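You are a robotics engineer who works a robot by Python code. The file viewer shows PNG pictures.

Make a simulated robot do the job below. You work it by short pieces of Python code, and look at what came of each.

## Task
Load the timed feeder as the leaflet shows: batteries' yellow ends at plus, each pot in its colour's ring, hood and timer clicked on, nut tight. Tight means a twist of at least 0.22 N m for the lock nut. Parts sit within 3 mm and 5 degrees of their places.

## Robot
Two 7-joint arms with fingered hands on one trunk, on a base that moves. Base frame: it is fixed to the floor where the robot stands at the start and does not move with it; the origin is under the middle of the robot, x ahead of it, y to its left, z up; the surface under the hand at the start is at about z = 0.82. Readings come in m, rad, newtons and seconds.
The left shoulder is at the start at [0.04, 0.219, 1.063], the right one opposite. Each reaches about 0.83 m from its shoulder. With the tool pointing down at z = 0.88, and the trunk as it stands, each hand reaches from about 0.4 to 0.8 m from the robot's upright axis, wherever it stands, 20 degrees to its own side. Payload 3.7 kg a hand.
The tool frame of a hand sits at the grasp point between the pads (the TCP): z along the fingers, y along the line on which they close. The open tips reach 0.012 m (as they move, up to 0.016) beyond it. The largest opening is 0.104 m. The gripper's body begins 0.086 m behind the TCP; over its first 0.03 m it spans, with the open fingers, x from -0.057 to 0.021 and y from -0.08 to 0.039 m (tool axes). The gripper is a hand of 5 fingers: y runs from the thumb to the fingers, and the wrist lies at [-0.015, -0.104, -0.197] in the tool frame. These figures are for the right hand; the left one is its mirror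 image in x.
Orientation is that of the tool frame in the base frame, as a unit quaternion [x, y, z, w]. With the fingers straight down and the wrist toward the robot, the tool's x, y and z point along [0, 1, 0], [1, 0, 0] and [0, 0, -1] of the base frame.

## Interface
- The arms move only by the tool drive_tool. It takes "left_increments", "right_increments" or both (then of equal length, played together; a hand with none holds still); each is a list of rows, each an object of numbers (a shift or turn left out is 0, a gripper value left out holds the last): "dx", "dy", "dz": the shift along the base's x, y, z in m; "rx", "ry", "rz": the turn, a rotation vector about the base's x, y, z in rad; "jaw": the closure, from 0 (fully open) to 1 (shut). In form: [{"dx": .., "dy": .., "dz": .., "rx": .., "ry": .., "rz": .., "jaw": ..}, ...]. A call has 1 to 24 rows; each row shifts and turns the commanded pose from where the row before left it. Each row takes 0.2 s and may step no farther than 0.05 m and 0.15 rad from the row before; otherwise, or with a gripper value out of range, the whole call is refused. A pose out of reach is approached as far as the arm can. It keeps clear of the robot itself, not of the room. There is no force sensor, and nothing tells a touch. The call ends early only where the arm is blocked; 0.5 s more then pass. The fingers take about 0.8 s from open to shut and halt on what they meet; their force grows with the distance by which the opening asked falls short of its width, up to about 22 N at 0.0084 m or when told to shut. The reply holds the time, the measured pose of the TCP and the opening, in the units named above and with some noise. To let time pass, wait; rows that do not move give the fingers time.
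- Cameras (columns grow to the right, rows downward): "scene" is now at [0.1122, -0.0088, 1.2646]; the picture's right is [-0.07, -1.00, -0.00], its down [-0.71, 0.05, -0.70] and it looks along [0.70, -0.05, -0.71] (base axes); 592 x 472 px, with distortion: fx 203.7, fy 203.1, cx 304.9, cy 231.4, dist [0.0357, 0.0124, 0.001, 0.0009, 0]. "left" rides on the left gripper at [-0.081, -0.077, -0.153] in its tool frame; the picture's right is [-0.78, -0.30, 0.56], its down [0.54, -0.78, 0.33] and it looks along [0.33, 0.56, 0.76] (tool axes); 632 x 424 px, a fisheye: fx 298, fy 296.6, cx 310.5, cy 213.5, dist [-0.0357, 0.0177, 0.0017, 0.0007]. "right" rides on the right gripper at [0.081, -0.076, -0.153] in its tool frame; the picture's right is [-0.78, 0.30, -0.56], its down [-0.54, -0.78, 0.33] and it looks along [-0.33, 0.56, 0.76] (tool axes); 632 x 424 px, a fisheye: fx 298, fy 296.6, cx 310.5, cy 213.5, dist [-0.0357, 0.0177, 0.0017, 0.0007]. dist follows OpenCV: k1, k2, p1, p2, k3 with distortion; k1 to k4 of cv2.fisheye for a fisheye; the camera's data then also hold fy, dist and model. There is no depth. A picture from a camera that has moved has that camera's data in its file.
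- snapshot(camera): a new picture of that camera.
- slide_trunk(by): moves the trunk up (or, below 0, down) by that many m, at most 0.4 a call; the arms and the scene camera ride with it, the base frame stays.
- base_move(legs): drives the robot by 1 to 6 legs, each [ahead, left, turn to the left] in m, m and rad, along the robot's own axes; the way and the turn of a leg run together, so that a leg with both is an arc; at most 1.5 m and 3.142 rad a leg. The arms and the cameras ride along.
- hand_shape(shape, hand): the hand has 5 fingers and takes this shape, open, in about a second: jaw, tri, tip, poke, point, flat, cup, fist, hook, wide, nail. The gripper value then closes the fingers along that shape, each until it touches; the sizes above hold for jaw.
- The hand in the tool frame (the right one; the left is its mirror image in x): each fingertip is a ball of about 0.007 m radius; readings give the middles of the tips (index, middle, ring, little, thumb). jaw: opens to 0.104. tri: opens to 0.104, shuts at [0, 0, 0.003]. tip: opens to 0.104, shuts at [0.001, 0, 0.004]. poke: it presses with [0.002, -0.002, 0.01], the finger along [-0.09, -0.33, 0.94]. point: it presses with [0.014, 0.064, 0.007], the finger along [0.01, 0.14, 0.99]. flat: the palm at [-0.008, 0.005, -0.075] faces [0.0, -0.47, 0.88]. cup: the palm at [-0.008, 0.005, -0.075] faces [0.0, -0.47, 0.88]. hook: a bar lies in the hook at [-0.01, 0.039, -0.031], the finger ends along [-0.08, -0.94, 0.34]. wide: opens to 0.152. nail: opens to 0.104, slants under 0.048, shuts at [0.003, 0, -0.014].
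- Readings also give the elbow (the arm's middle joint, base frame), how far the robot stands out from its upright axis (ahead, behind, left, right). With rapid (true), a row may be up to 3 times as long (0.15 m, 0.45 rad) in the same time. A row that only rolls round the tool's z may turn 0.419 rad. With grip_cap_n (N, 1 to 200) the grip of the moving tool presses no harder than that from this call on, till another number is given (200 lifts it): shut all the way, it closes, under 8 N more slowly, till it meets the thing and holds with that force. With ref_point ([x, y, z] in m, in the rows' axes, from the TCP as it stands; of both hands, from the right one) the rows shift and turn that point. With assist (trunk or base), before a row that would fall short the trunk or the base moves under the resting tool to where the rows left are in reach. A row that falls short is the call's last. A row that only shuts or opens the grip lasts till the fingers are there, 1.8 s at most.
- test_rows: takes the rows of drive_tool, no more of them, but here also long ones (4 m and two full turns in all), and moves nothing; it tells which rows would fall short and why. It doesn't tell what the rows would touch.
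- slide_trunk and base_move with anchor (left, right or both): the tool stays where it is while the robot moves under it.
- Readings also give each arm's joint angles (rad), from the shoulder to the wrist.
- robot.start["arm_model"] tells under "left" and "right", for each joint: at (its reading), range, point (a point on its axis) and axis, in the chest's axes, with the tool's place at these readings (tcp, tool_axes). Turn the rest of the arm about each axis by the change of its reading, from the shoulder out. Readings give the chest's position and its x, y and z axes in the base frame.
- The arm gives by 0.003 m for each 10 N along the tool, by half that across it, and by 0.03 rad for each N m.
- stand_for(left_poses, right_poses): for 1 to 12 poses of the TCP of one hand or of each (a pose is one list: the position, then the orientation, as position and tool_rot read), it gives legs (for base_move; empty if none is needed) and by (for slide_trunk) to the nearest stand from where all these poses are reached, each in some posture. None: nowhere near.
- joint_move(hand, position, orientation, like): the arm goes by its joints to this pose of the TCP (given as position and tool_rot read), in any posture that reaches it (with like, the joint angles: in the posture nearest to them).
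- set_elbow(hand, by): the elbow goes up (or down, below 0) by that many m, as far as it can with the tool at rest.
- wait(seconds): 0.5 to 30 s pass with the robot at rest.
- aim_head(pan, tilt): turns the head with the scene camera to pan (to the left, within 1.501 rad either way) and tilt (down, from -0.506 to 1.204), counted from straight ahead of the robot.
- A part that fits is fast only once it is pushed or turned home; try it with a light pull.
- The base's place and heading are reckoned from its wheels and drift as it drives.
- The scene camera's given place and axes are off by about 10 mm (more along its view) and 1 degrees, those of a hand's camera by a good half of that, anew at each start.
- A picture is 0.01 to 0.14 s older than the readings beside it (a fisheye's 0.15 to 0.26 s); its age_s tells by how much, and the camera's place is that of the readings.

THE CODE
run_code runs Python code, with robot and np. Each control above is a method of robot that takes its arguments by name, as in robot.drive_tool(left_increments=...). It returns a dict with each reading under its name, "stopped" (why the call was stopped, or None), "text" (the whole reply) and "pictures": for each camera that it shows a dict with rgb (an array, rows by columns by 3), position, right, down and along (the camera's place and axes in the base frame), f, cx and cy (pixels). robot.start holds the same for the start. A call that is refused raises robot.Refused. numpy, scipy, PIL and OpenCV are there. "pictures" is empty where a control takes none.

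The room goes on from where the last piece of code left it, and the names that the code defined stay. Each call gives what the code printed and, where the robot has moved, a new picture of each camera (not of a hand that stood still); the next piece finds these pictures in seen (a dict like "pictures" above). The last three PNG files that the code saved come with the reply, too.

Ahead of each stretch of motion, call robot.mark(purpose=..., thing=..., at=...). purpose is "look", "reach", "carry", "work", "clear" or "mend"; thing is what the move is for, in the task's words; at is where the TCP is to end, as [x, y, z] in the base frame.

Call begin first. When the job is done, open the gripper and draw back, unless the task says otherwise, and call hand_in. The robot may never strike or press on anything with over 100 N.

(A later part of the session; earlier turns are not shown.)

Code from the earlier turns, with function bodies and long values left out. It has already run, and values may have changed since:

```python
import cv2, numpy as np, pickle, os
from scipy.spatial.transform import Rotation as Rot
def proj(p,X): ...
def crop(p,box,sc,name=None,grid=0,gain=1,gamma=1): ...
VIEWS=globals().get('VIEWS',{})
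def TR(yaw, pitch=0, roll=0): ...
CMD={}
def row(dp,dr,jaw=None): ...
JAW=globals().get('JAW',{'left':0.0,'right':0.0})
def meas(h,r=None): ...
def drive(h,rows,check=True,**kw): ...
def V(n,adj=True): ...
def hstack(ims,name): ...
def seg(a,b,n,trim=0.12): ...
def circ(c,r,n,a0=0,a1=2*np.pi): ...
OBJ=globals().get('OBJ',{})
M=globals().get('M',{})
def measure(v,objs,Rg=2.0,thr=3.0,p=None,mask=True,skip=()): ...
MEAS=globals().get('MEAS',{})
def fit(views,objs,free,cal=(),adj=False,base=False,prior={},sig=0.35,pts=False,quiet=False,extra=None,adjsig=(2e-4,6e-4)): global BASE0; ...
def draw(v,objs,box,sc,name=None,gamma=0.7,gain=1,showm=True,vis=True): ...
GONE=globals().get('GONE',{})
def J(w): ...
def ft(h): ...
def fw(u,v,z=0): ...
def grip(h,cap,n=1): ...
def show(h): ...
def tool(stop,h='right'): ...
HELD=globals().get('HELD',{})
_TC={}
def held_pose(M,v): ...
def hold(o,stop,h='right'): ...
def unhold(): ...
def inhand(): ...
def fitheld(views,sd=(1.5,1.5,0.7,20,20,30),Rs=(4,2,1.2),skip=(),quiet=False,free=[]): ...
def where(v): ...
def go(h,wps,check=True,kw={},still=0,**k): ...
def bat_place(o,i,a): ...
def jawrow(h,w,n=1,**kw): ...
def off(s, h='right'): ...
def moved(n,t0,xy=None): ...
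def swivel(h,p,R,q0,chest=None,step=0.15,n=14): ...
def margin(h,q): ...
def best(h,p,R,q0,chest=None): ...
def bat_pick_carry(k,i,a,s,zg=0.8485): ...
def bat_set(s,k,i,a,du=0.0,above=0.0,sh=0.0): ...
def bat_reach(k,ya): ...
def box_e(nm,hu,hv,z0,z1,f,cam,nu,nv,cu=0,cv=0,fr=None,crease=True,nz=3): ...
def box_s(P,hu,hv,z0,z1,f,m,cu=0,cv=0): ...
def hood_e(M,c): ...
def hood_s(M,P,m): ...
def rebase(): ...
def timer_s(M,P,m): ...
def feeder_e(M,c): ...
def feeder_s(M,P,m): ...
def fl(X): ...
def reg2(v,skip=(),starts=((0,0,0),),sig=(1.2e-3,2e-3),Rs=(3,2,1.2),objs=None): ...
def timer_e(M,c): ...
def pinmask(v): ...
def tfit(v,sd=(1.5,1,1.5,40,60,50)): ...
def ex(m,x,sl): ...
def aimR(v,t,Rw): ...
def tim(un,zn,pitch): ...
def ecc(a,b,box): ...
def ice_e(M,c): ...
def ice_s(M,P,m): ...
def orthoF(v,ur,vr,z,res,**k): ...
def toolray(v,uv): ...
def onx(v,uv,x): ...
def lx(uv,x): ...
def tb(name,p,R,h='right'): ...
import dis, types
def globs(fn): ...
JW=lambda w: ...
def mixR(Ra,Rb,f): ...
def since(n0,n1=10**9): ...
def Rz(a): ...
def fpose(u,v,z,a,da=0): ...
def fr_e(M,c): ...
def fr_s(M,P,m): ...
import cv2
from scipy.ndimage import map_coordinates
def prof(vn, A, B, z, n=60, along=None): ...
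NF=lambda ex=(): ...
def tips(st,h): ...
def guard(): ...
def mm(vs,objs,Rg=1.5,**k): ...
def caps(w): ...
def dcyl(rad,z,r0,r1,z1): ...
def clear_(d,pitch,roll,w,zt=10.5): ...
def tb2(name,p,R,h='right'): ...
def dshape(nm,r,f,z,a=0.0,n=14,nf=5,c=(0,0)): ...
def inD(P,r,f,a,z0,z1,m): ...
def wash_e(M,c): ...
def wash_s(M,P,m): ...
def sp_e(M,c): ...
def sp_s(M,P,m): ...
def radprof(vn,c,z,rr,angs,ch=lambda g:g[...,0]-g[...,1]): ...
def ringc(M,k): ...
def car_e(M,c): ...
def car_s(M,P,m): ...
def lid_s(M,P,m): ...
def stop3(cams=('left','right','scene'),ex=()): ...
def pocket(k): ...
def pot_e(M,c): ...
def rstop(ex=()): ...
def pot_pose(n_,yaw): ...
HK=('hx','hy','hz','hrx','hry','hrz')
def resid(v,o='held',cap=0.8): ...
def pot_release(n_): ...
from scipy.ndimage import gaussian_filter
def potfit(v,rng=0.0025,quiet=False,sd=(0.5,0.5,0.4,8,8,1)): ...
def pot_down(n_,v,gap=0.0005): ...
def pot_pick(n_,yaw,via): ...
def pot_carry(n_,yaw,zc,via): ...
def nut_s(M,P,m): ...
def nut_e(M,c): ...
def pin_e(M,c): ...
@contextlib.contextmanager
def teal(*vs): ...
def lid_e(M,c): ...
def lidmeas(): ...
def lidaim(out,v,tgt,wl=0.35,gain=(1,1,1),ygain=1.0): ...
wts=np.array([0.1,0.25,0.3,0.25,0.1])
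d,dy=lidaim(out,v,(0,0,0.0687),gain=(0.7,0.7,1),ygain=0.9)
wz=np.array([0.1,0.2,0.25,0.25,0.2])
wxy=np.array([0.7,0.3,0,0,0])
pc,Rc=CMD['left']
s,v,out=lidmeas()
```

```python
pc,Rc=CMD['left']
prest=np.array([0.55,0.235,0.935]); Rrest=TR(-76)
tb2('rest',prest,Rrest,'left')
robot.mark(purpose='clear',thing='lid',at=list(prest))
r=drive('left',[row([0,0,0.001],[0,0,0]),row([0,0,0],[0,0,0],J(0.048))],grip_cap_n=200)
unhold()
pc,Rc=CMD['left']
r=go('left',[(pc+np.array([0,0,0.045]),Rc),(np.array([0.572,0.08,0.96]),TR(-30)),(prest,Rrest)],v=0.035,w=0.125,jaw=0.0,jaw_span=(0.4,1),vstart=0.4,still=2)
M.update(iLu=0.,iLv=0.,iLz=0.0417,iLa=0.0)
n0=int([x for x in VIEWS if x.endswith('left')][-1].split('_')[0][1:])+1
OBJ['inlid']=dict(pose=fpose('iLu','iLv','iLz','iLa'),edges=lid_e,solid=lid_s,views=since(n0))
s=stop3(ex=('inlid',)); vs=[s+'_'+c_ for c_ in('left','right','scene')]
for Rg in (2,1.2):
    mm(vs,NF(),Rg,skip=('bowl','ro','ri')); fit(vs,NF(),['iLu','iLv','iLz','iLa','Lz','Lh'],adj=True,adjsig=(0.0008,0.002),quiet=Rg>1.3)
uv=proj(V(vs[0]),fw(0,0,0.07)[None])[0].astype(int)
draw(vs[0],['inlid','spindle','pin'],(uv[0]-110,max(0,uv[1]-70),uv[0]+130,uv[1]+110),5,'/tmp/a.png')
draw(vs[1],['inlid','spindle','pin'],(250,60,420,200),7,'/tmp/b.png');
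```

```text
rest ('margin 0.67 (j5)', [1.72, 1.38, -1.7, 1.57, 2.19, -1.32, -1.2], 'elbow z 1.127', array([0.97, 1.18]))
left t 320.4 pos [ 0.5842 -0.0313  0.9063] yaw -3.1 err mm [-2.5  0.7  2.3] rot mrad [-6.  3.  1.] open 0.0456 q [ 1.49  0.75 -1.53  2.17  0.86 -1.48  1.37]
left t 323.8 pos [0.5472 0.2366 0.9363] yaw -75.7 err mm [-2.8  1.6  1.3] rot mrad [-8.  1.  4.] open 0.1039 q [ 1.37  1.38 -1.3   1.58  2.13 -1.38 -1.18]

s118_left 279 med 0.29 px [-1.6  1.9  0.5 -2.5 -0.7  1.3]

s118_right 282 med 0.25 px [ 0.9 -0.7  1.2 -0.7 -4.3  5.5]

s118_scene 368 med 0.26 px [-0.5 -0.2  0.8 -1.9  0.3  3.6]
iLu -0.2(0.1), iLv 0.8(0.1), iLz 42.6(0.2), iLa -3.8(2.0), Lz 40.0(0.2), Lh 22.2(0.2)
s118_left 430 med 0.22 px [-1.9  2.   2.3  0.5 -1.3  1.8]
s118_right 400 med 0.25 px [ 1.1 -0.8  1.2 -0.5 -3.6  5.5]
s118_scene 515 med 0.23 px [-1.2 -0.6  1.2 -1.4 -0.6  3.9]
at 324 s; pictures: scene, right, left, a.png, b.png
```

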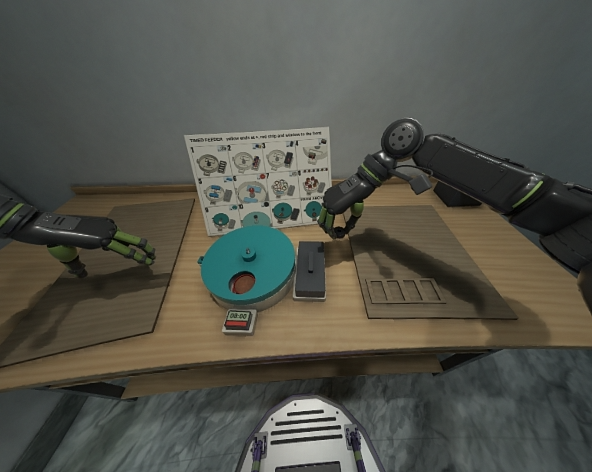

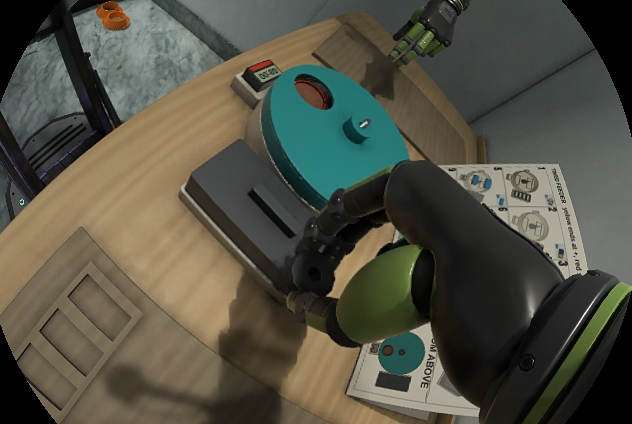

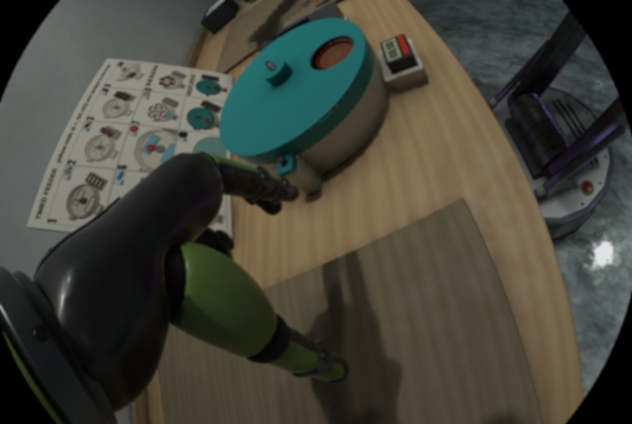

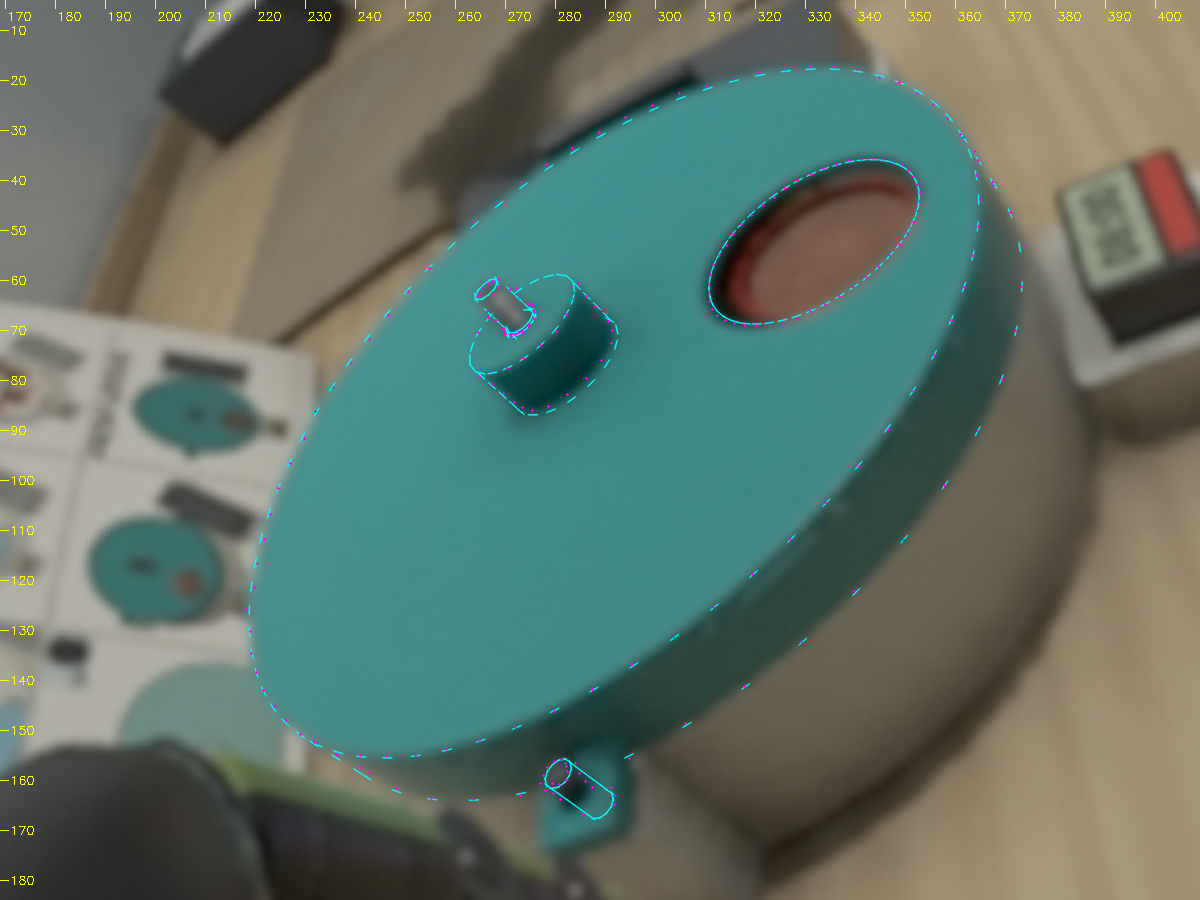

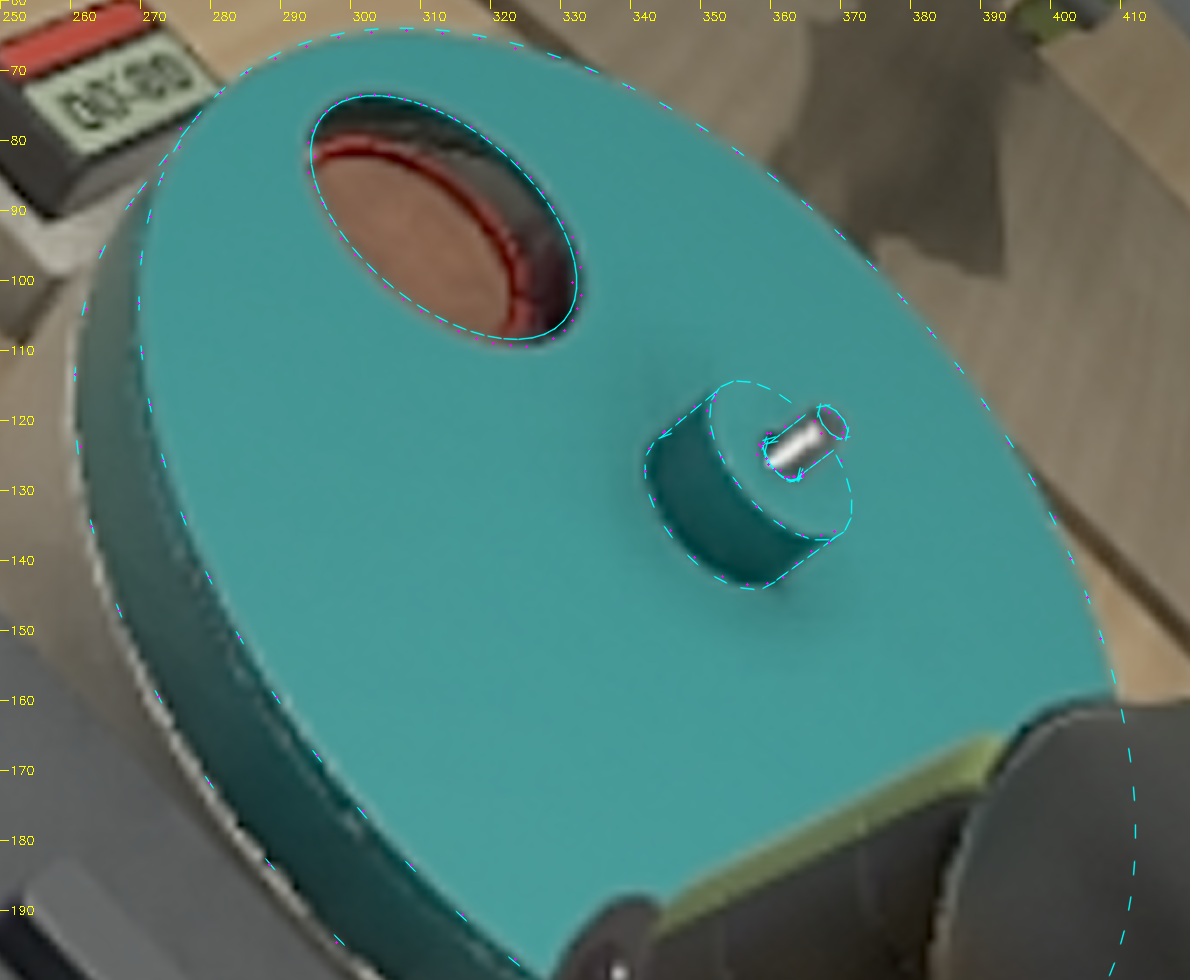

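```python
ft('right')
hold_nut=dict(h='right',o='nut')
GONE['nut']=107
# re-attach the nut model to the right hand
n_gone=dict(GONE); 
HELD.update(h='right',o='nut',t=np.array([-0.0023,-0.0002,0.01487]),R=(TR(60).inv()*Rot.from_euler('z',M['Na'])).as_matrix(),n0=107)
print(OBJ['held'].keys() if 'held' in OBJ else 'no held')
hstack([crop(V('s108_right'),(270,215,370,335),6,gamma=0.45),crop(V(s+'_right'),(270,215,370,335),6,gamma=0.45)],'/tmp/a.png')
print([ (i.opname,i.argval) for i in dis.get_instructions(hold) if i.opname in('LOAD_GLOBAL','LOAD_CONST','STORE_SUBSCR')])
print([ (i.opname,i.argval) for i in dis.get_instructions(unhold) if i.opname in('LOAD_GLOBAL','LOAD_CONST','STORE_SUBSCR')])
```

```text
tips [[8.9, 14.0, 4.4], [-8.9, 14.0, 2.8], [-24.6, -4.3, -65.8], [-35.9, -6.4, -70.1], [-0.1, -18.1, 2.4]]
no held
[('LOAD_GLOBAL', 'OBJ'), ('LOAD_CONST', 'pose'), ('LOAD_GLOBAL', 'M'), ('LOAD_CONST', '_'), ('LOAD_GLOBAL', 'tool'), ('LOAD_GLOBAL', 'HELD'), ('LOAD_GLOBAL', 'int'), ('LOAD_CONST', 1), ('LOAD_CONST', None), ('LOAD_CONST', ('h', 'o', 't', 'R', 'n0')), ('LOAD_GLOBAL', 'int'), ('LOAD_CONST', 1), ('LOAD_CONST', None), ('LOAD_GLOBAL', 'GONE'), ('STORE_SUBSCR', None), ('LOAD_GLOBAL', '_TC'), ('LOAD_GLOBAL', 'HP'), ('LOAD_CONST', 0.0), ('LOAD_GLOBAL', 'M'), ('STORE_SUBSCR', None), ('LOAD_GLOBAL', 'dict'), ('LOAD_GLOBAL', 'held_pose'), ('LOAD_GLOBAL', 'OBJ'), ('LOAD_CONST', 'edges'), ('LOAD_GLOBAL', 'OBJ'), ('LOAD_CONST', 'solid'), ('LOAD_CONST', <code object <lambda> at 0x7f14449d8830, file "<string>", line 27>), ('LOAD_CONST', ('pose', 'edges', 'solid', 'views')), ('LOAD_GLOBAL', 'OBJ'), ('LOAD_CONST', 'held'), ('STORE_SUBSCR', None), ('LOAD_GLOBAL', 'print'), ('LOAD_CONST', 'in hand'), ('LOAD_GLOBAL', 'np'), ('LOAD_GLOBAL', 'HELD'), ('LOAD_CONST', 't'), ('LOAD_CONST',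 1000), ('LOAD_CONST', 1)]
[('LOAD_GLOBAL', 'OBJ'), ('LOAD_CONST', 'held'), ('LOAD_CONST', None)]
at 324 s; pictures: a.png
```

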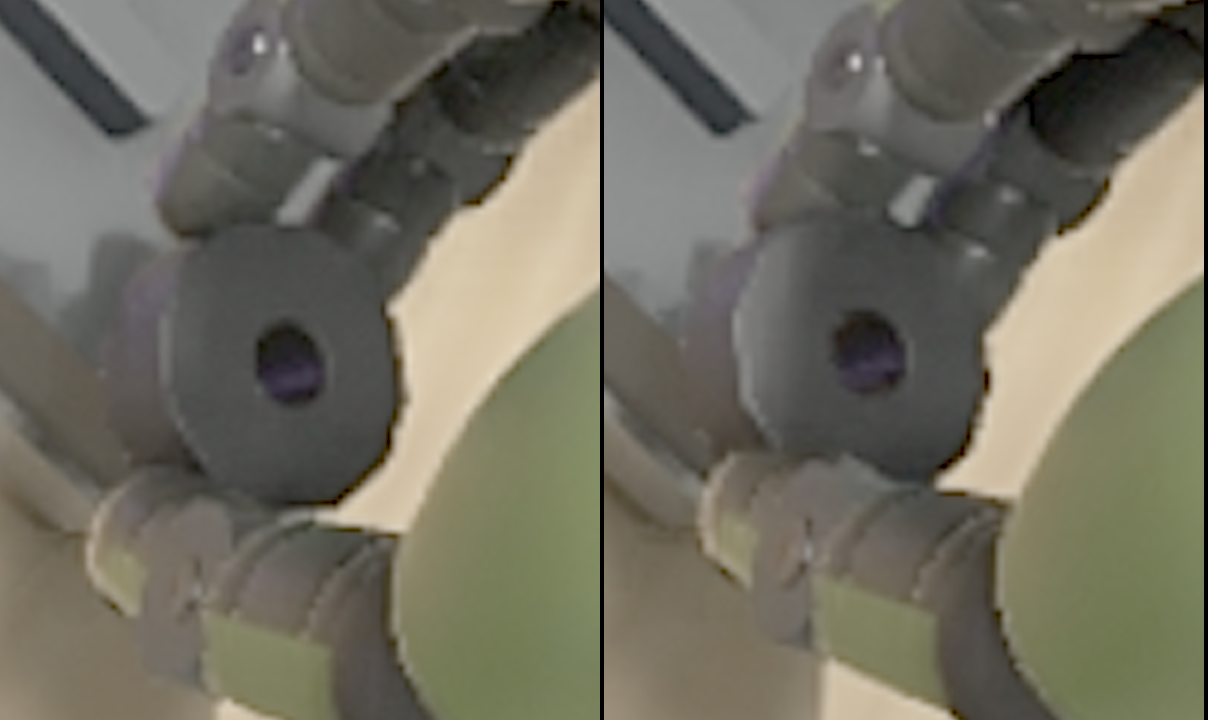

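```python
def rehold(t=None):
    for k in HK: M[k]=0.0
    _TC.clear(); OBJ['held']=dict(pose=held_pose,edges=OBJ['nut']['edges'],solid=OBJ['nut']['solid'],views=since(107))
rehold()
def nutfit(v,extra=(),sd=(2,2,2,40,40,150),angs=(0,),quiet=False,t0=None):
    best_=None; t00=HELD['t'].copy() if t0 is None else np.array(t0); R00=HELD['R'].copy()
    for a in angs:
        HELD['t']=t00.copy(); HELD['R']=R00@Rz(np.radians(a))
        for k in HK: M[k]=0.0
        fitheld([v]+list(extra),sd=sd,quiet=True)
        m=measure(v,['held'],0.6); sc_=len(m)
        if not quiet: print(a,sc_,(inhand()[0]*1000).round(1),inhand()[1].as_euler('xyz',degrees=True).round(1))
        if best_ is None or sc_>best_[0]: best_=(sc_,HELD['t'].copy(),HELD['R'].copy(),{k:M[k] for k in HK})
    HELD['t'],HELD['R']=best_[1],best_[2]; M.update(best_[3]); rebase()
VIEWS[s+'_right']['hm']=np.zeros((424,632),np.uint8); cv2.fillPoly(VIEWS[s+'_right']['hm'],[np.array([(280,288),(312,290),(345,300),(345,340),(280,340)]),np.array([(295,245),(310,252),(322,255),(335,266),(350,262),(350,220),(295,220)])],1)
nutfit(s+'_right',angs=(0,10,20),t0=(0,0.0003,0.0149))
a=draw(s+'_right',['held'],(275,235,355,315),7,gamma=0.45)
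ims=[a]
for v_ in ('s108_scene',s+'_scene'):
    MEAS[v_]=[]; ims.append(draw(v_,['held'],(322,214,356,248),16,gamma=0.6))
hstack(ims,'/tmp/a.png')
```

```text
0 39 [ 0.3 -0.3 15.1] [-179.8    1.   149.9]
10 39 [ 0.4 -0.3 14.8] [-179.5    1.3  149.2]
20 35 [ 0.3 -0.  15.1] [-179.7    1.7  121.5]
at 324 s; pictures: a.png
```

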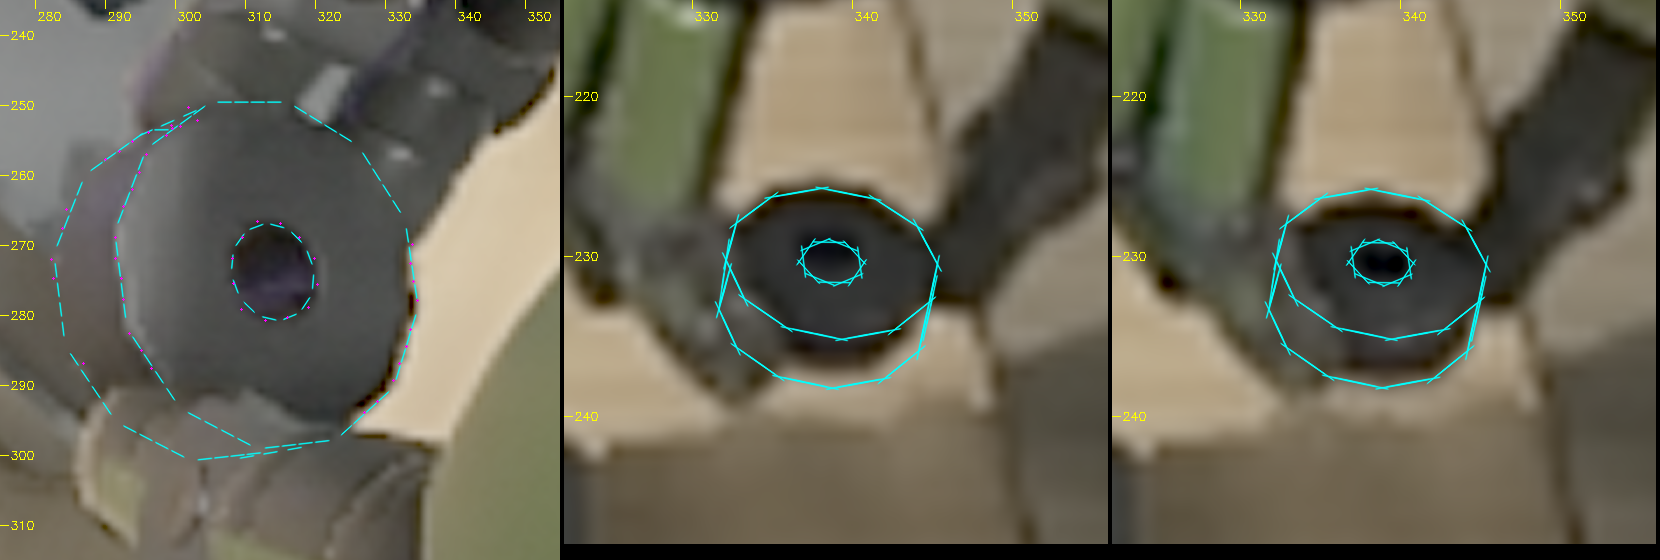

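```python
Rt=TR(135); t_,Rh=inhand()
pt=fw(0,0,0.0995)-Rt.apply(t_)-np.array([0.0008,0.0008,0.0008])
robot.mark(purpose='carry',thing='lock nut',at=list(pt))
r=go('right',[(np.array([0.59,-0.11,0.958]),TR(124)),(pt+np.array([0,-0.003,0.01]),Rt),(pt,Rt)],v=0.03,w=0.11,vend=0.25,still=2,kw=dict(grip_cap_n=14))
ft('right')
def nutmeas(angs=(0,),sd=(1.5,1.5,1.0,30,30,150),cams=('right','left','scene'),quiet=True):
    s=stop3(cams=cams); v=s+'_right'
    VIEWS[v]['hm']=np.zeros((424,632),np.uint8); cv2.fillPoly(VIEWS[v]['hm'],[np.array([(280,290),(312,292),(345,302),(345,340),(280,340)]),np.array([(295,245),(310,250),(322,253),(335,264),(350,262),(350,220),(295,220)])],1)
    nutfit(v,angs=angs,sd=sd,quiet=quiet); print('in hand',(inhand()[0]*1000).round(1)); o=where(v)
    a=draw(v,['held','inlid','spindle'],(262,228,362,328),6,gamma=0.45)
    uv=proj(V(s+'_left'),fw(0,0,0.095)[None])[0].astype(int); MEAS[s+'_left']=[]
    b=draw(s+'_left',['held','inlid','spindle'],(uv[0]-30,uv[1]-30,uv[0]+30,uv[1]+30),10,gamma=0.55)
    hstack([a,b],'/tmp/a.png')
    return s,v,o
s,v,o=nutmeas()
```

```text
right t 326.5 pos [ 0.5833 -0.0293  0.9415] yaw 135.2 err mm [-0.7  0.6  0.7] rot mrad [1. 3. 3.] open 0.0176 q [ 1.55 -0.1  -1.45  0.86  2.11 -1.54 -1.4 ]
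tips [[10.1, 15.7, 4.0], [-8.1, 15.1, 4.0], [-24.6, -4.3, -65.8], [-35.9, -6.4, -70.1], [0.3, -19.7, 3.1]]

s119_right 314 med 0.31 px [ 1.8 -0.3  0.9 -0.8  0.4  7.4]

s119_left 439 med 0.25 px [-2.1  1.1  1.9  0.3 -2.3  2.8]

s119_scene 505 med 0.23 px [-1.  -0.4  0.5 -1.7 -0.5  3. ]
in hand [ 1.2  0.8 15.5]
held in feeder frame mm [-1.7 -0.7 99.8] yaw,pitch,roll deg [77.35 -1.02  0.09]
at 326 s; pictures: scene, right, a.png
```

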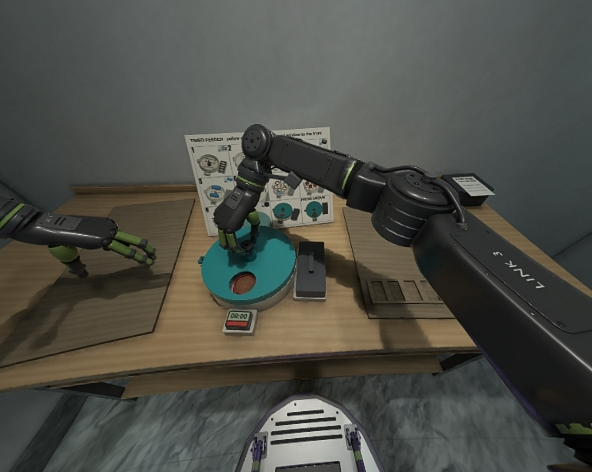

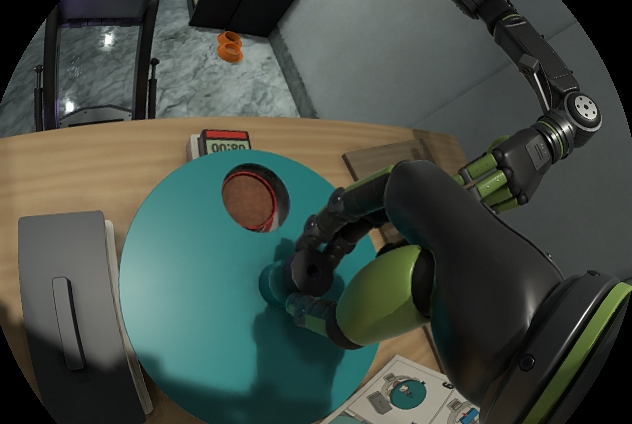

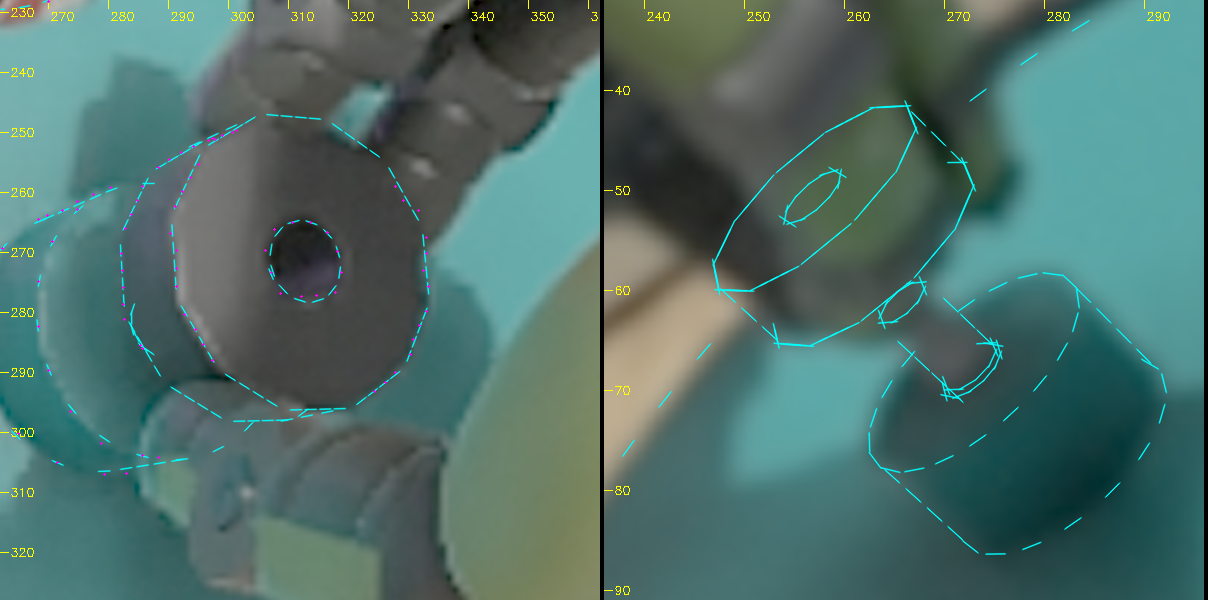

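```python
AX=np.array([-0.0001,0.0005])
d=fw(AX[0]-o[0][0],AX[1]-o[0][1],0)-fw(0,0,0)
pc,Rc=CMD['right']
r=go('right',[(pc+d*0.85+np.array([0,0,-0.001]),Rc),(pc+d*0.85+np.array([0,0,-0.003]),Rc)],v=0.002,still=2)
s,v,o=nutmeas()
```

```text
right t 327.7 pos [ 0.5852 -0.0288  0.9392] yaw 135.2 err mm [-0.2  0.2  1.4] rot mrad [1. 3. 3.] open 0.0174 q [ 1.54 -0.1  -1.45  0.85  2.11 -1.54 -1.4 ]

s120_right 308 med 0.31 px [ 1.   0.3  0.7 -1.2 -2.1  7.2]

s120_left 436 med 0.24 px [-2.2  1.5  1.7 -0.1 -1.8  2.3]

s120_scene 503 med 0.23 px [-1.1 -0.3  0.7 -1.9 -0.6  3.2]
in hand [ 0.9  0.5 16.1]
held in feeder frame mm [-0.6  0.4 96.7] yaw,pitch,roll deg [76.88 -0.62 -0.42]
at 328 s; pictures: scene, a.png
```

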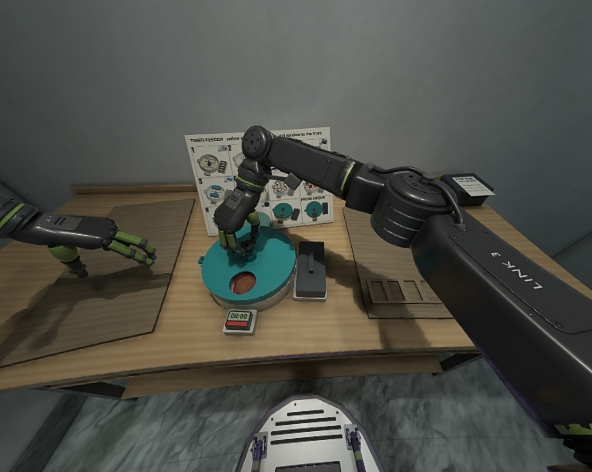

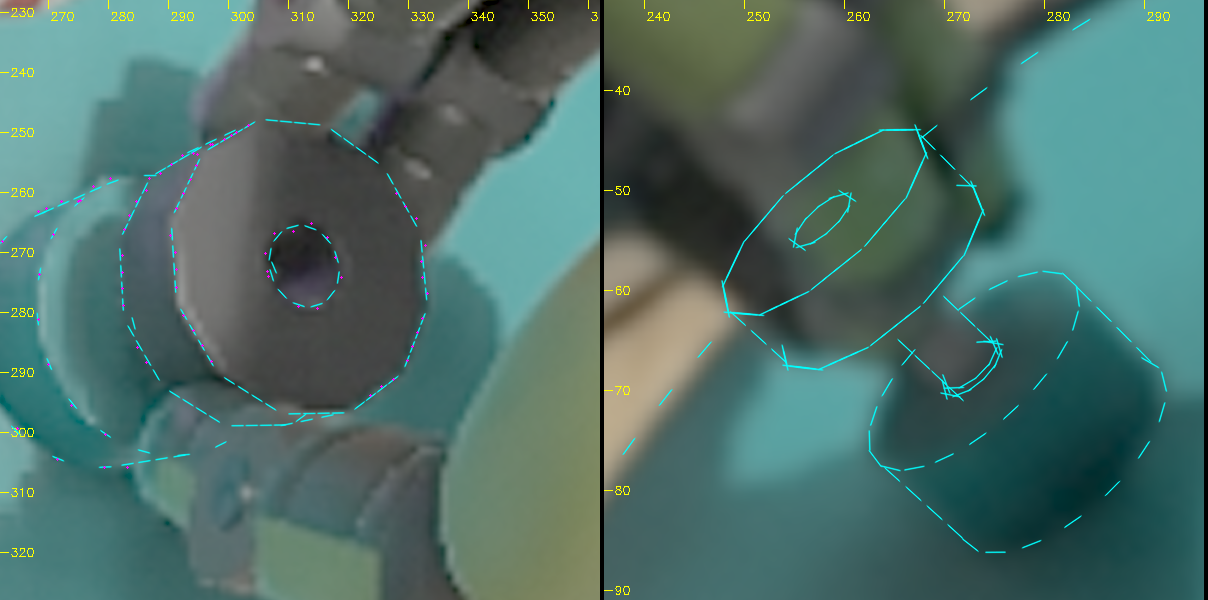

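```python
def toolR(s,h='right'):
    Tp,Tr_=tool(s,h); return Tp,(Tr_ if isinstance(Tr_,Rot) else Rot.from_matrix(Tr_))
def nutgrid(v,z=0.0152,c0=(0.0005,0.0003),rng=0.003,quiet=False):
    p=V(v); g=np.sqrt(p['rgb'].astype(float)); G=[(gaussian_filter(g[...,c],0.7,order=(0,1)),gaussian_filter(g[...,c],0.7,order=(1,0))) for c in range(3)]
    Tp,Tr_=toolR(v.split('_')[0]); Rm=Tr_.as_matrix(); F=np.diag([1.,-1,-1])
    cam=Tr_.inv().apply(p['position']-Tp)
    hm=np.zeros((424,632),np.uint8); cv2.fillPoly(hm,[np.array([(280,289),(312,291),(345,300),(345,340),(280,340)]),np.array([(297,245),(306,253),(322,255),(335,266),(350,262),(350,220),(295,220)])],1)
    def pts(a):
        Rv=M['Nr']/np.cos(np.pi/12); P=[Rv*np.array([np.cos(b+a),np.sin(b+a),0]) for b in (np.arange(13)-0.5)*np.pi/6]
        X,T=circ((0,0,M['Nh']),M['Nq'],36); Xs=[X];Ts=[T]
        for k in range(12):
            X,T=seg(P[k]+[0,0,M['Nh']],P[k+1]+[0,0,M['Nh']],8,0.08); Xs.append(X);Ts.append(T)
            nrm=(P[k]+P[k+1])@F
            if nrm[:2]@(cam[:2]-nrm[:2]/2)>0: X,T=seg(P[k]+[0,0,M['Nb']],P[k+1]+[0,0,M['Nb']],8,0.08); Xs.append(X);Ts.append(T)
        return np.vstack(Xs)@F,np.vstack(Ts)@F
    def score(x,y,a,cache={}):
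        X,T=pts(a); X=(X+[x,y,z])@Rm.T+Tp; T=T@Rm.T
        u=proj(p,X); d=proj(p,X+T*1e-4)-u; n=np.c_[-d[:,1],d[:,0]]; n/=np.linalg.norm(n,axis=1)[:,None]; co=[u[:,1],u[:,0]]
        m=sum((map_coordinates(gx,co,order=1)*n[:,0]+map_coordinates(gy,co,order=1)*n[:,1])**2 for gx,gy in G)
        w=1-map_coordinates(hm.astype(float),co,order=1); return (w*m**0.25).sum()/w.sum()
    b=max((score(c0[0]+x,c0[1]+y,a),c0[0]+x,c0[1]+y,a) for x in np.arange(-rng,rng+1e-9,0.0005) for y in np.arange(-rng,rng+1e-9,0.0005) for a in np.radians(np.arange(0,30,6)))
    b=max((score(b[1]+x,b[2]+y,b[3]+a),b[1]+x,b[2]+y,b[3]+a) for x in np.arange(-4,5)*0.0001 for y in np.arange(-4,5)*0.0001 for a in np.radians(np.arange(-4,4.1,1)))
    HELD['t']=np.array([b[1],b[2],z]); HELD['R']=F@Rz(b[3])
    for k in HK: M[k]=0.0
    _TC.clear(); pos=fl(Tp+Rm@HELD['t']); Rw=Rm@HELD['R']; ang=np.degrees(np.arctan2(Rw[1,0],Rw[0,0])-M['fa'])
    if not quiet: print(v,'score %.2f in hand'%b[0],(HELD['t']*1000).round(1),'rel %.0f'%(np.degrees(b[3])%30),'| feeder',(pos*1000).round(1),'angle mod 30 %.1f'%(ang%30))
    return pos,ang,np.degrees(b[3])%30
for v_ in ('s108_right','s118_right','s119_right','s120_right'): o=nutgrid(v_)
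MEAS[v]=[]; draw(v,['held','inlid'],(262,228,362,328),9,'/tmp/a.png',gamma=0.45);
```

```text
s108_right score 1.19 in hand [-2.5 -0.2 15.2] rel 1 | feeder [  38.4 -221.5  114.3] angle mod 30 16.8
s118_right score 1.17 in hand [ 0.5 -0.4 15.2] rel 2 | feeder [  36.4 -223.   114.6] angle mod 30 18.0
s119_right score 1.00 in hand [ 1.8  0.6 15.2] rel 29 | feeder [ -1.9  -1.3 100.1] angle mod 30 20.2
s120_right score 0.99 in hand [ 1.6 -0.  15.2] rel 25 | feeder [-0.7 -0.5 97.6] angle mod 30 16.2
at 328 s; pictures: a.png
```

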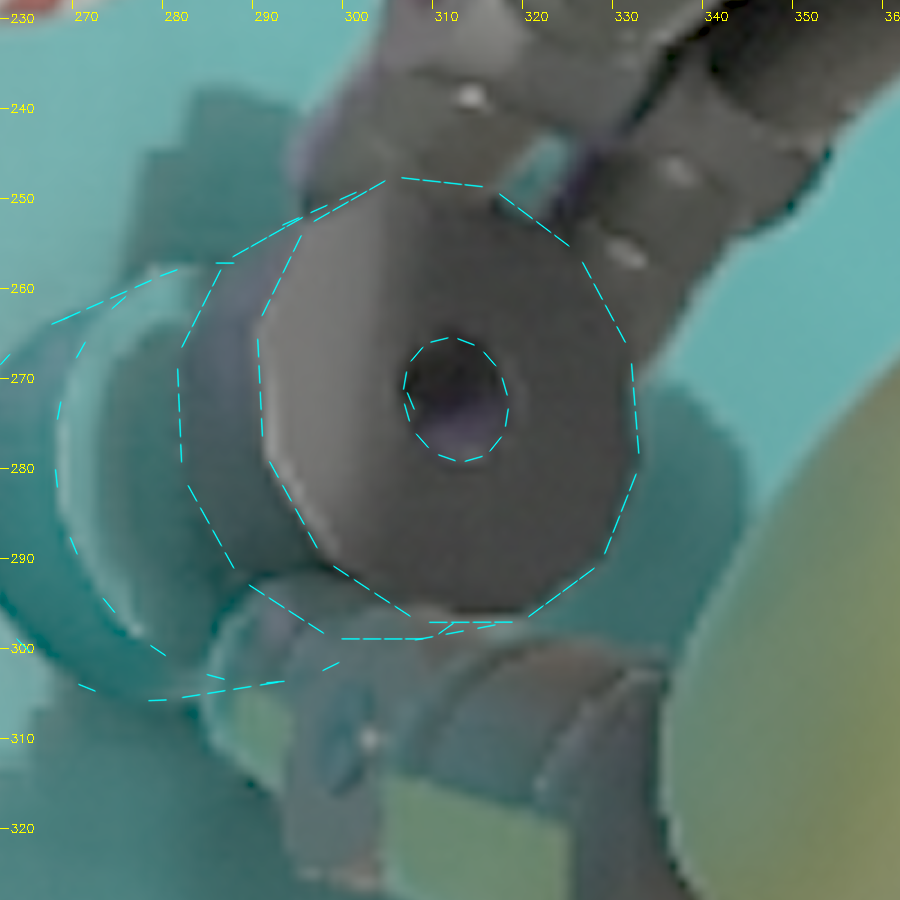

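```python
def nutmeas(cams=('right','left','scene'),z=0.0152):
    s=stop3(cams=cams); v=s+'_right'
    o=nutgrid(v,z=z); MEAS[v]=[]
    a=draw(v,['held','inlid'],(255,228,355,328),6,gamma=0.45)
    ims=[a]
    if 'left' in cams:
        uv=proj(V(s+'_left'),fw(0,0,0.095)[None])[0].astype(int); MEAS[s+'_left']=[]
        ims.append(draw(s+'_left',['held','inlid','spindle'],(uv[0]-30,uv[1]-30,uv[0]+30,uv[1]+30),10,gamma=0.55))
    hstack(ims,'/tmp/a.png')
    return s,v,o
robot.mark(purpose='work',thing='lock nut',at=list(fw(0,0,0.098)))
d=fw(0.0006,0.0005,0)-fw(0,0,0)
r=drive('right',[row(d+[0,0,-0.0005],[0,0,0]),row([0,0,-0.0012],[0,0,0]),row([0,0,-0.0012],[0,0,0]),row([0,0,-0.0011],[0,0,0]),row([0,0,0],[0,0,0]),row([0,0,0],[0,0,0])])
s,v,o=nutmeas()
```

```text
right t 329.0 pos [ 0.5853 -0.0277  0.9342] yaw 135.2 err mm [-0.8  0.8  0.4] rot mrad [1. 3. 3.] open 0.0174 q [ 1.54 -0.11 -1.45  0.84  2.1  -1.53 -1.41]

s121_right 310 med 0.31 px [ 1.4  0.2  1.  -1.5  0.1  7.4]

s121_left 425 med 0.25 px [-2.1  1.8  1.8 -0.3 -1.2  3.4]

s121_scene 504 med 0.22 px [-1.  -0.3  0.6 -1.7 -0.5  3.4]
s121_right score 0.99 in hand [ 1.6 -0.1 15.2] rel 25 | feeder [-0.2  0.5 93. ] angle mod 30 16.2
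at 329 s; pictures: scene, right, a.png
```

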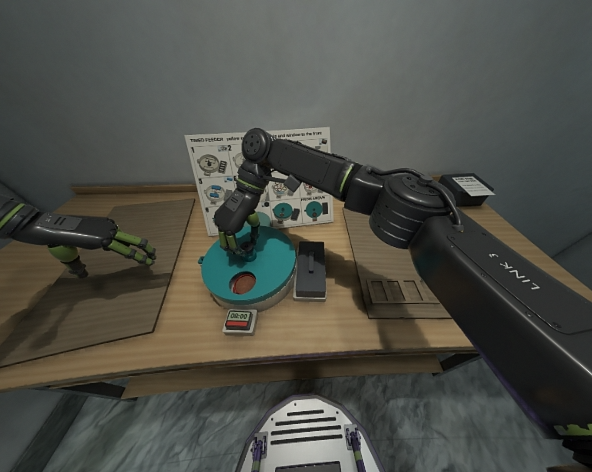

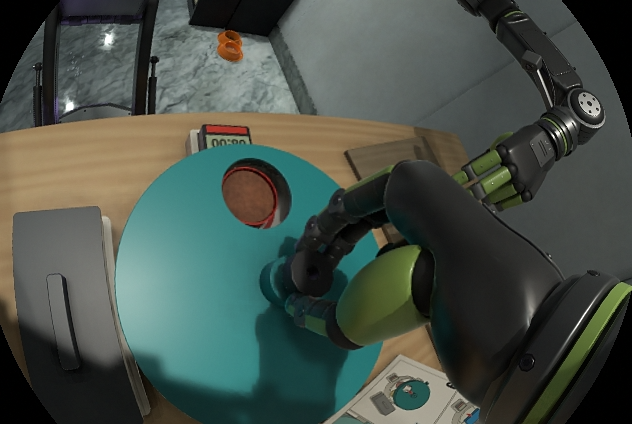

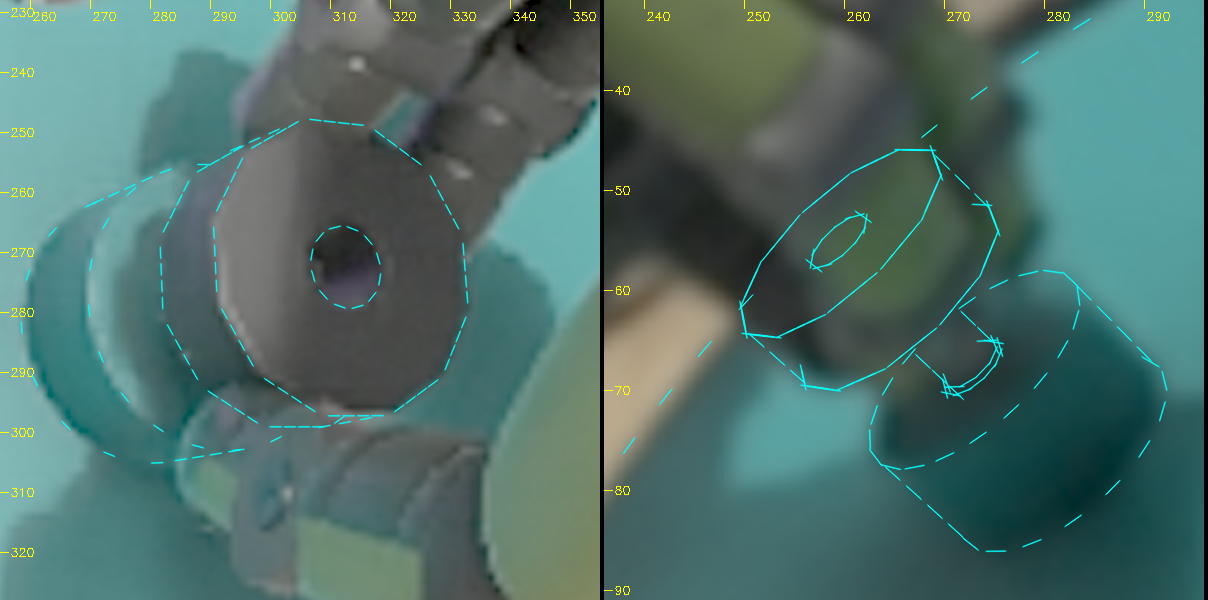

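```python
import inspect
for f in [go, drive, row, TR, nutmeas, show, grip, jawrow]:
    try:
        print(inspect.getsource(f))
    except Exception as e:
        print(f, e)
show('right'); print(CMD['right'][0], JAW)
```

```text
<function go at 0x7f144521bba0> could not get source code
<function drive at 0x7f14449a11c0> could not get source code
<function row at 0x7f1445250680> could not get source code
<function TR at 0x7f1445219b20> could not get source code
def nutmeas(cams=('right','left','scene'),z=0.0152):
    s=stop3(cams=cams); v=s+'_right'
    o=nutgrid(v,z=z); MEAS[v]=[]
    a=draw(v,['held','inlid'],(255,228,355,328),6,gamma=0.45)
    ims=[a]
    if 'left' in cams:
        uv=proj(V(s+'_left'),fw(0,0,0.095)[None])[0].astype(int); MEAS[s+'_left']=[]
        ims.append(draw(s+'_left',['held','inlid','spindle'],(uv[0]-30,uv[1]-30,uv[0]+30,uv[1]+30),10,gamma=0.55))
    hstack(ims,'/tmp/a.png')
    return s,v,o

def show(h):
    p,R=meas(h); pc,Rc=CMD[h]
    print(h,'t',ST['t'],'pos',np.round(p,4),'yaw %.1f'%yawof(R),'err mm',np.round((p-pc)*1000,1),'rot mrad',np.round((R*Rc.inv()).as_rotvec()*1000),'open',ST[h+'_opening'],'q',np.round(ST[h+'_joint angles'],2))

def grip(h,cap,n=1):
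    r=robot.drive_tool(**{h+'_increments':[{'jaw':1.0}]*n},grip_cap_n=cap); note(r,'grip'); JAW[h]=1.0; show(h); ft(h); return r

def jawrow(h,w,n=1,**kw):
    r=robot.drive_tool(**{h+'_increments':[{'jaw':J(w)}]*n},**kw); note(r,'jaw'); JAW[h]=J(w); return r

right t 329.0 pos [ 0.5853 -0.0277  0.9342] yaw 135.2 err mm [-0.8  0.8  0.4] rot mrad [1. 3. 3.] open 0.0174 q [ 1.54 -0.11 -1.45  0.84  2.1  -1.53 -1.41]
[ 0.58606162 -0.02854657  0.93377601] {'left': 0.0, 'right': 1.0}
at 329 s; pictures: none, as the robot has not moved
```

```python
s,v,o=nutmeas()
print(s,o)
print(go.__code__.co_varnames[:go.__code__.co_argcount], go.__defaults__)
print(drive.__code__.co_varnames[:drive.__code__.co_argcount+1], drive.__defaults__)
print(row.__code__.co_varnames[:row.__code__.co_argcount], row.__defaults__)
ft('right')
from PIL import Image
Image.fromarray(V(v)['rgb']).save('/tmp/b.png') if isinstance(V(v),dict) else print(type(V(v)))
```

```text
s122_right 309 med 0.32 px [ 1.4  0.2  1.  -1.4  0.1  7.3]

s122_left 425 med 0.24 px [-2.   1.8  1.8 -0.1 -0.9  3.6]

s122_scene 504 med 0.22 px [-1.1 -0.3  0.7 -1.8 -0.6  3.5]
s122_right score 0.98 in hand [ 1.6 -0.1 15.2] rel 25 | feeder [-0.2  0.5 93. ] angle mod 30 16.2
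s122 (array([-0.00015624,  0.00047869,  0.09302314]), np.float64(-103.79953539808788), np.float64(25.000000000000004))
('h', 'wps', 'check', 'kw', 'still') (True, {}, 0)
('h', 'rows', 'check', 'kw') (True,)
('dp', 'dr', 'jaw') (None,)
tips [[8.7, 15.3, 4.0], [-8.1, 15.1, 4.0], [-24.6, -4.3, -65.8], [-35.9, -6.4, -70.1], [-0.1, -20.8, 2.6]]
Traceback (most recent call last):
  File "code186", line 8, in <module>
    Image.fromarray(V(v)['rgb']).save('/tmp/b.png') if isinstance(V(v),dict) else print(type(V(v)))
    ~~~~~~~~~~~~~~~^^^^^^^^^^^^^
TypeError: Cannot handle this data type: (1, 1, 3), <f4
at 329 s; pictures: a.png
```

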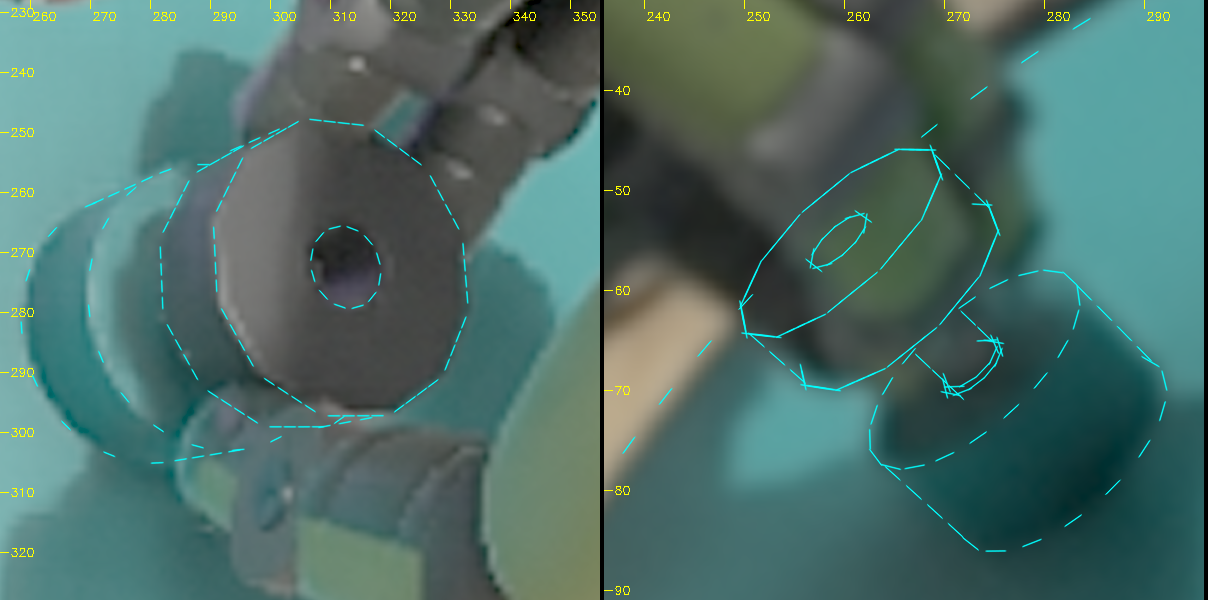

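```python
robot.mark(purpose='work',thing='lock nut',at=[0.5853,-0.0277,0.924])
def zerr():
    p,R=meas('right'); return (p-CMD['right'][0])*1000
for i in range(4):
    drive('right',[row([0,0,-0.001],[0,0,0]),row([0,0,0],[0,0,0])],check=False)
    show('right'); ft('right')
    if zerr()[2]>1.3: break
```

```text
right t 329.5 pos [ 0.5862 -0.0268  0.9331] yaw 135.2 err mm [0.1 1.7 0.3] rot mrad [1. 3. 3.] open 0.0174 q [ 1.54 -0.11 -1.45  0.83  2.1  -1.53 -1.41]
right t 329.5 pos [ 0.5862 -0.0268  0.9331] yaw 135.2 err mm [0.1 1.7 0.3] rot mrad [1. 3. 3.] open 0.0174 q [ 1.54 -0.11 -1.45  0.83  2.1  -1.53 -1.41]
tips [[8.7, 15.3, 4.0], [-8.1, 15.1, 4.0], [-24.6, -4.3, -65.8], [-35.9, -6.4, -70.1], [-0.1, -20.8, 2.6]]
right t 330.0 pos [ 0.587  -0.0263  0.9324] yaw 135.2 err mm [0.9 2.2 0.6] rot mrad [1. 3. 3.] open 0.0169 q [ 1.53 -0.11 -1.45  0.83  2.1  -1.53 -1.42]
right t 330.0 pos [ 0.587  -0.0263  0.9324] yaw 135.2 err mm [0.9 2.2 0.6] rot mrad [1. 3. 3.] open 0.0169 q [ 1.53 -0.11 -1.45  0.83  2.1  -1.53 -1.42]
tips [[8.7, 15.3, 4.0], [-9.4, 14.2, 3.6], [-24.6, -4.3, -65.8], [-35.9, -6.4, -70.1], [-0.1, -20.8, 2.6]]
right t 330.9 pos [ 0.5855 -0.0282  0.9318] yaw 135.2 err mm [-0.6  0.3  1. ] rot mrad [1. 3. 3.] open 0.0165 q [ 1.53 -0.1  -1.45  0.84  2.1  -1.53 -1.41]
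right t 330.9 pos [ 0.5855 -0.0282  0.9318] yaw 135.2 err mm [-0.6  0.3  1. ] rot mrad [1. 3. 3.] open 0.0165 q [ 1.53 -0.1  -1.45  0.84  2.1  -1.53 -1.41]
tips [[8.7, 15.3, 4.0], [-9.1, 13.8, 3.0], [-24.6, -4.3, -65.8], [-35.9, -6.4, -70.1], [0.5, -21.1, 4.0]]
right t 331.4 pos [ 0.5859 -0.0274  0.929 ] yaw 135.2 err mm [-0.2  1.1 -0.8] rot mrad [1. 3. 3.] open 0.0165 q [ 1.53 -0.11 -1.45  0.84  2.1  -1.53 -1.42]
right t 331.4 pos [ 0.5859 -0.0274  0.929 ] yaw 135.2 err mm [-0.2  1.1 -0.8] rot mrad [1. 3. 3.] open 0.0165 q [ 1.53 -0.11 -1.45  0.84  2.1  -1.53 -1.42]
tips [[8.7, 15.3, 4.0], [-9.6, 14.5, 3.5], [-24.6, -4.3, -65.8], [-35.9, -6.4, -70.1], [0.5, -21.1, 4.0]]
at 331 s; pictures: scene, right
```

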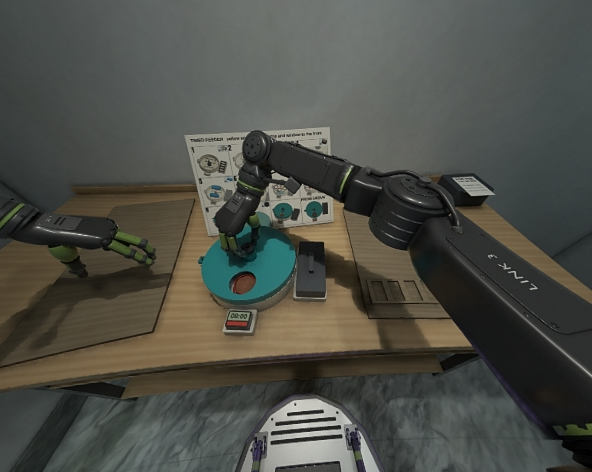

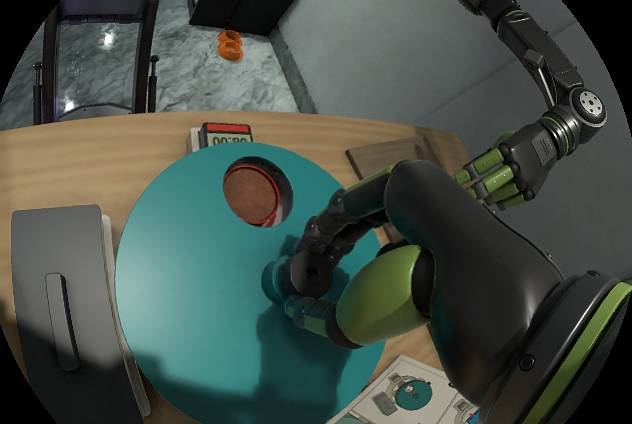

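```python
s,v,o=nutmeas()
print(o)
show('right')
```

```text
s123_right 306 med 0.33 px [ 0.8 -0.5  2.7 -1.7  0.1  6.4]

s123_left 432 med 0.24 px [-2.3  1.8  1.5 -0.6 -1.6  2.8]

s123_scene 496 med 0.23 px [-1.  -0.3  0.6 -1.7 -0.2  2.8]
s123_right score 0.97 in hand [ 1.9 -1.  15.2] rel 25 | feeder [ 0.5 -0.4 90. ] angle mod 30 16.2
(array([ 0.00048727, -0.0003733 ,  0.09002185]), np.float64(-103.83041580185794), np.float64(25.000000000000004))
right t 331.4 pos [ 0.5859 -0.0274  0.929 ] yaw 135.2 err mm [-0.2  1.1 -0.8] rot mrad [1. 3. 3.] open 0.0165 q [ 1.53 -0.11 -1.45  0.84  2.1  -1.53 -1.42]
at 331 s; pictures: a.png
```

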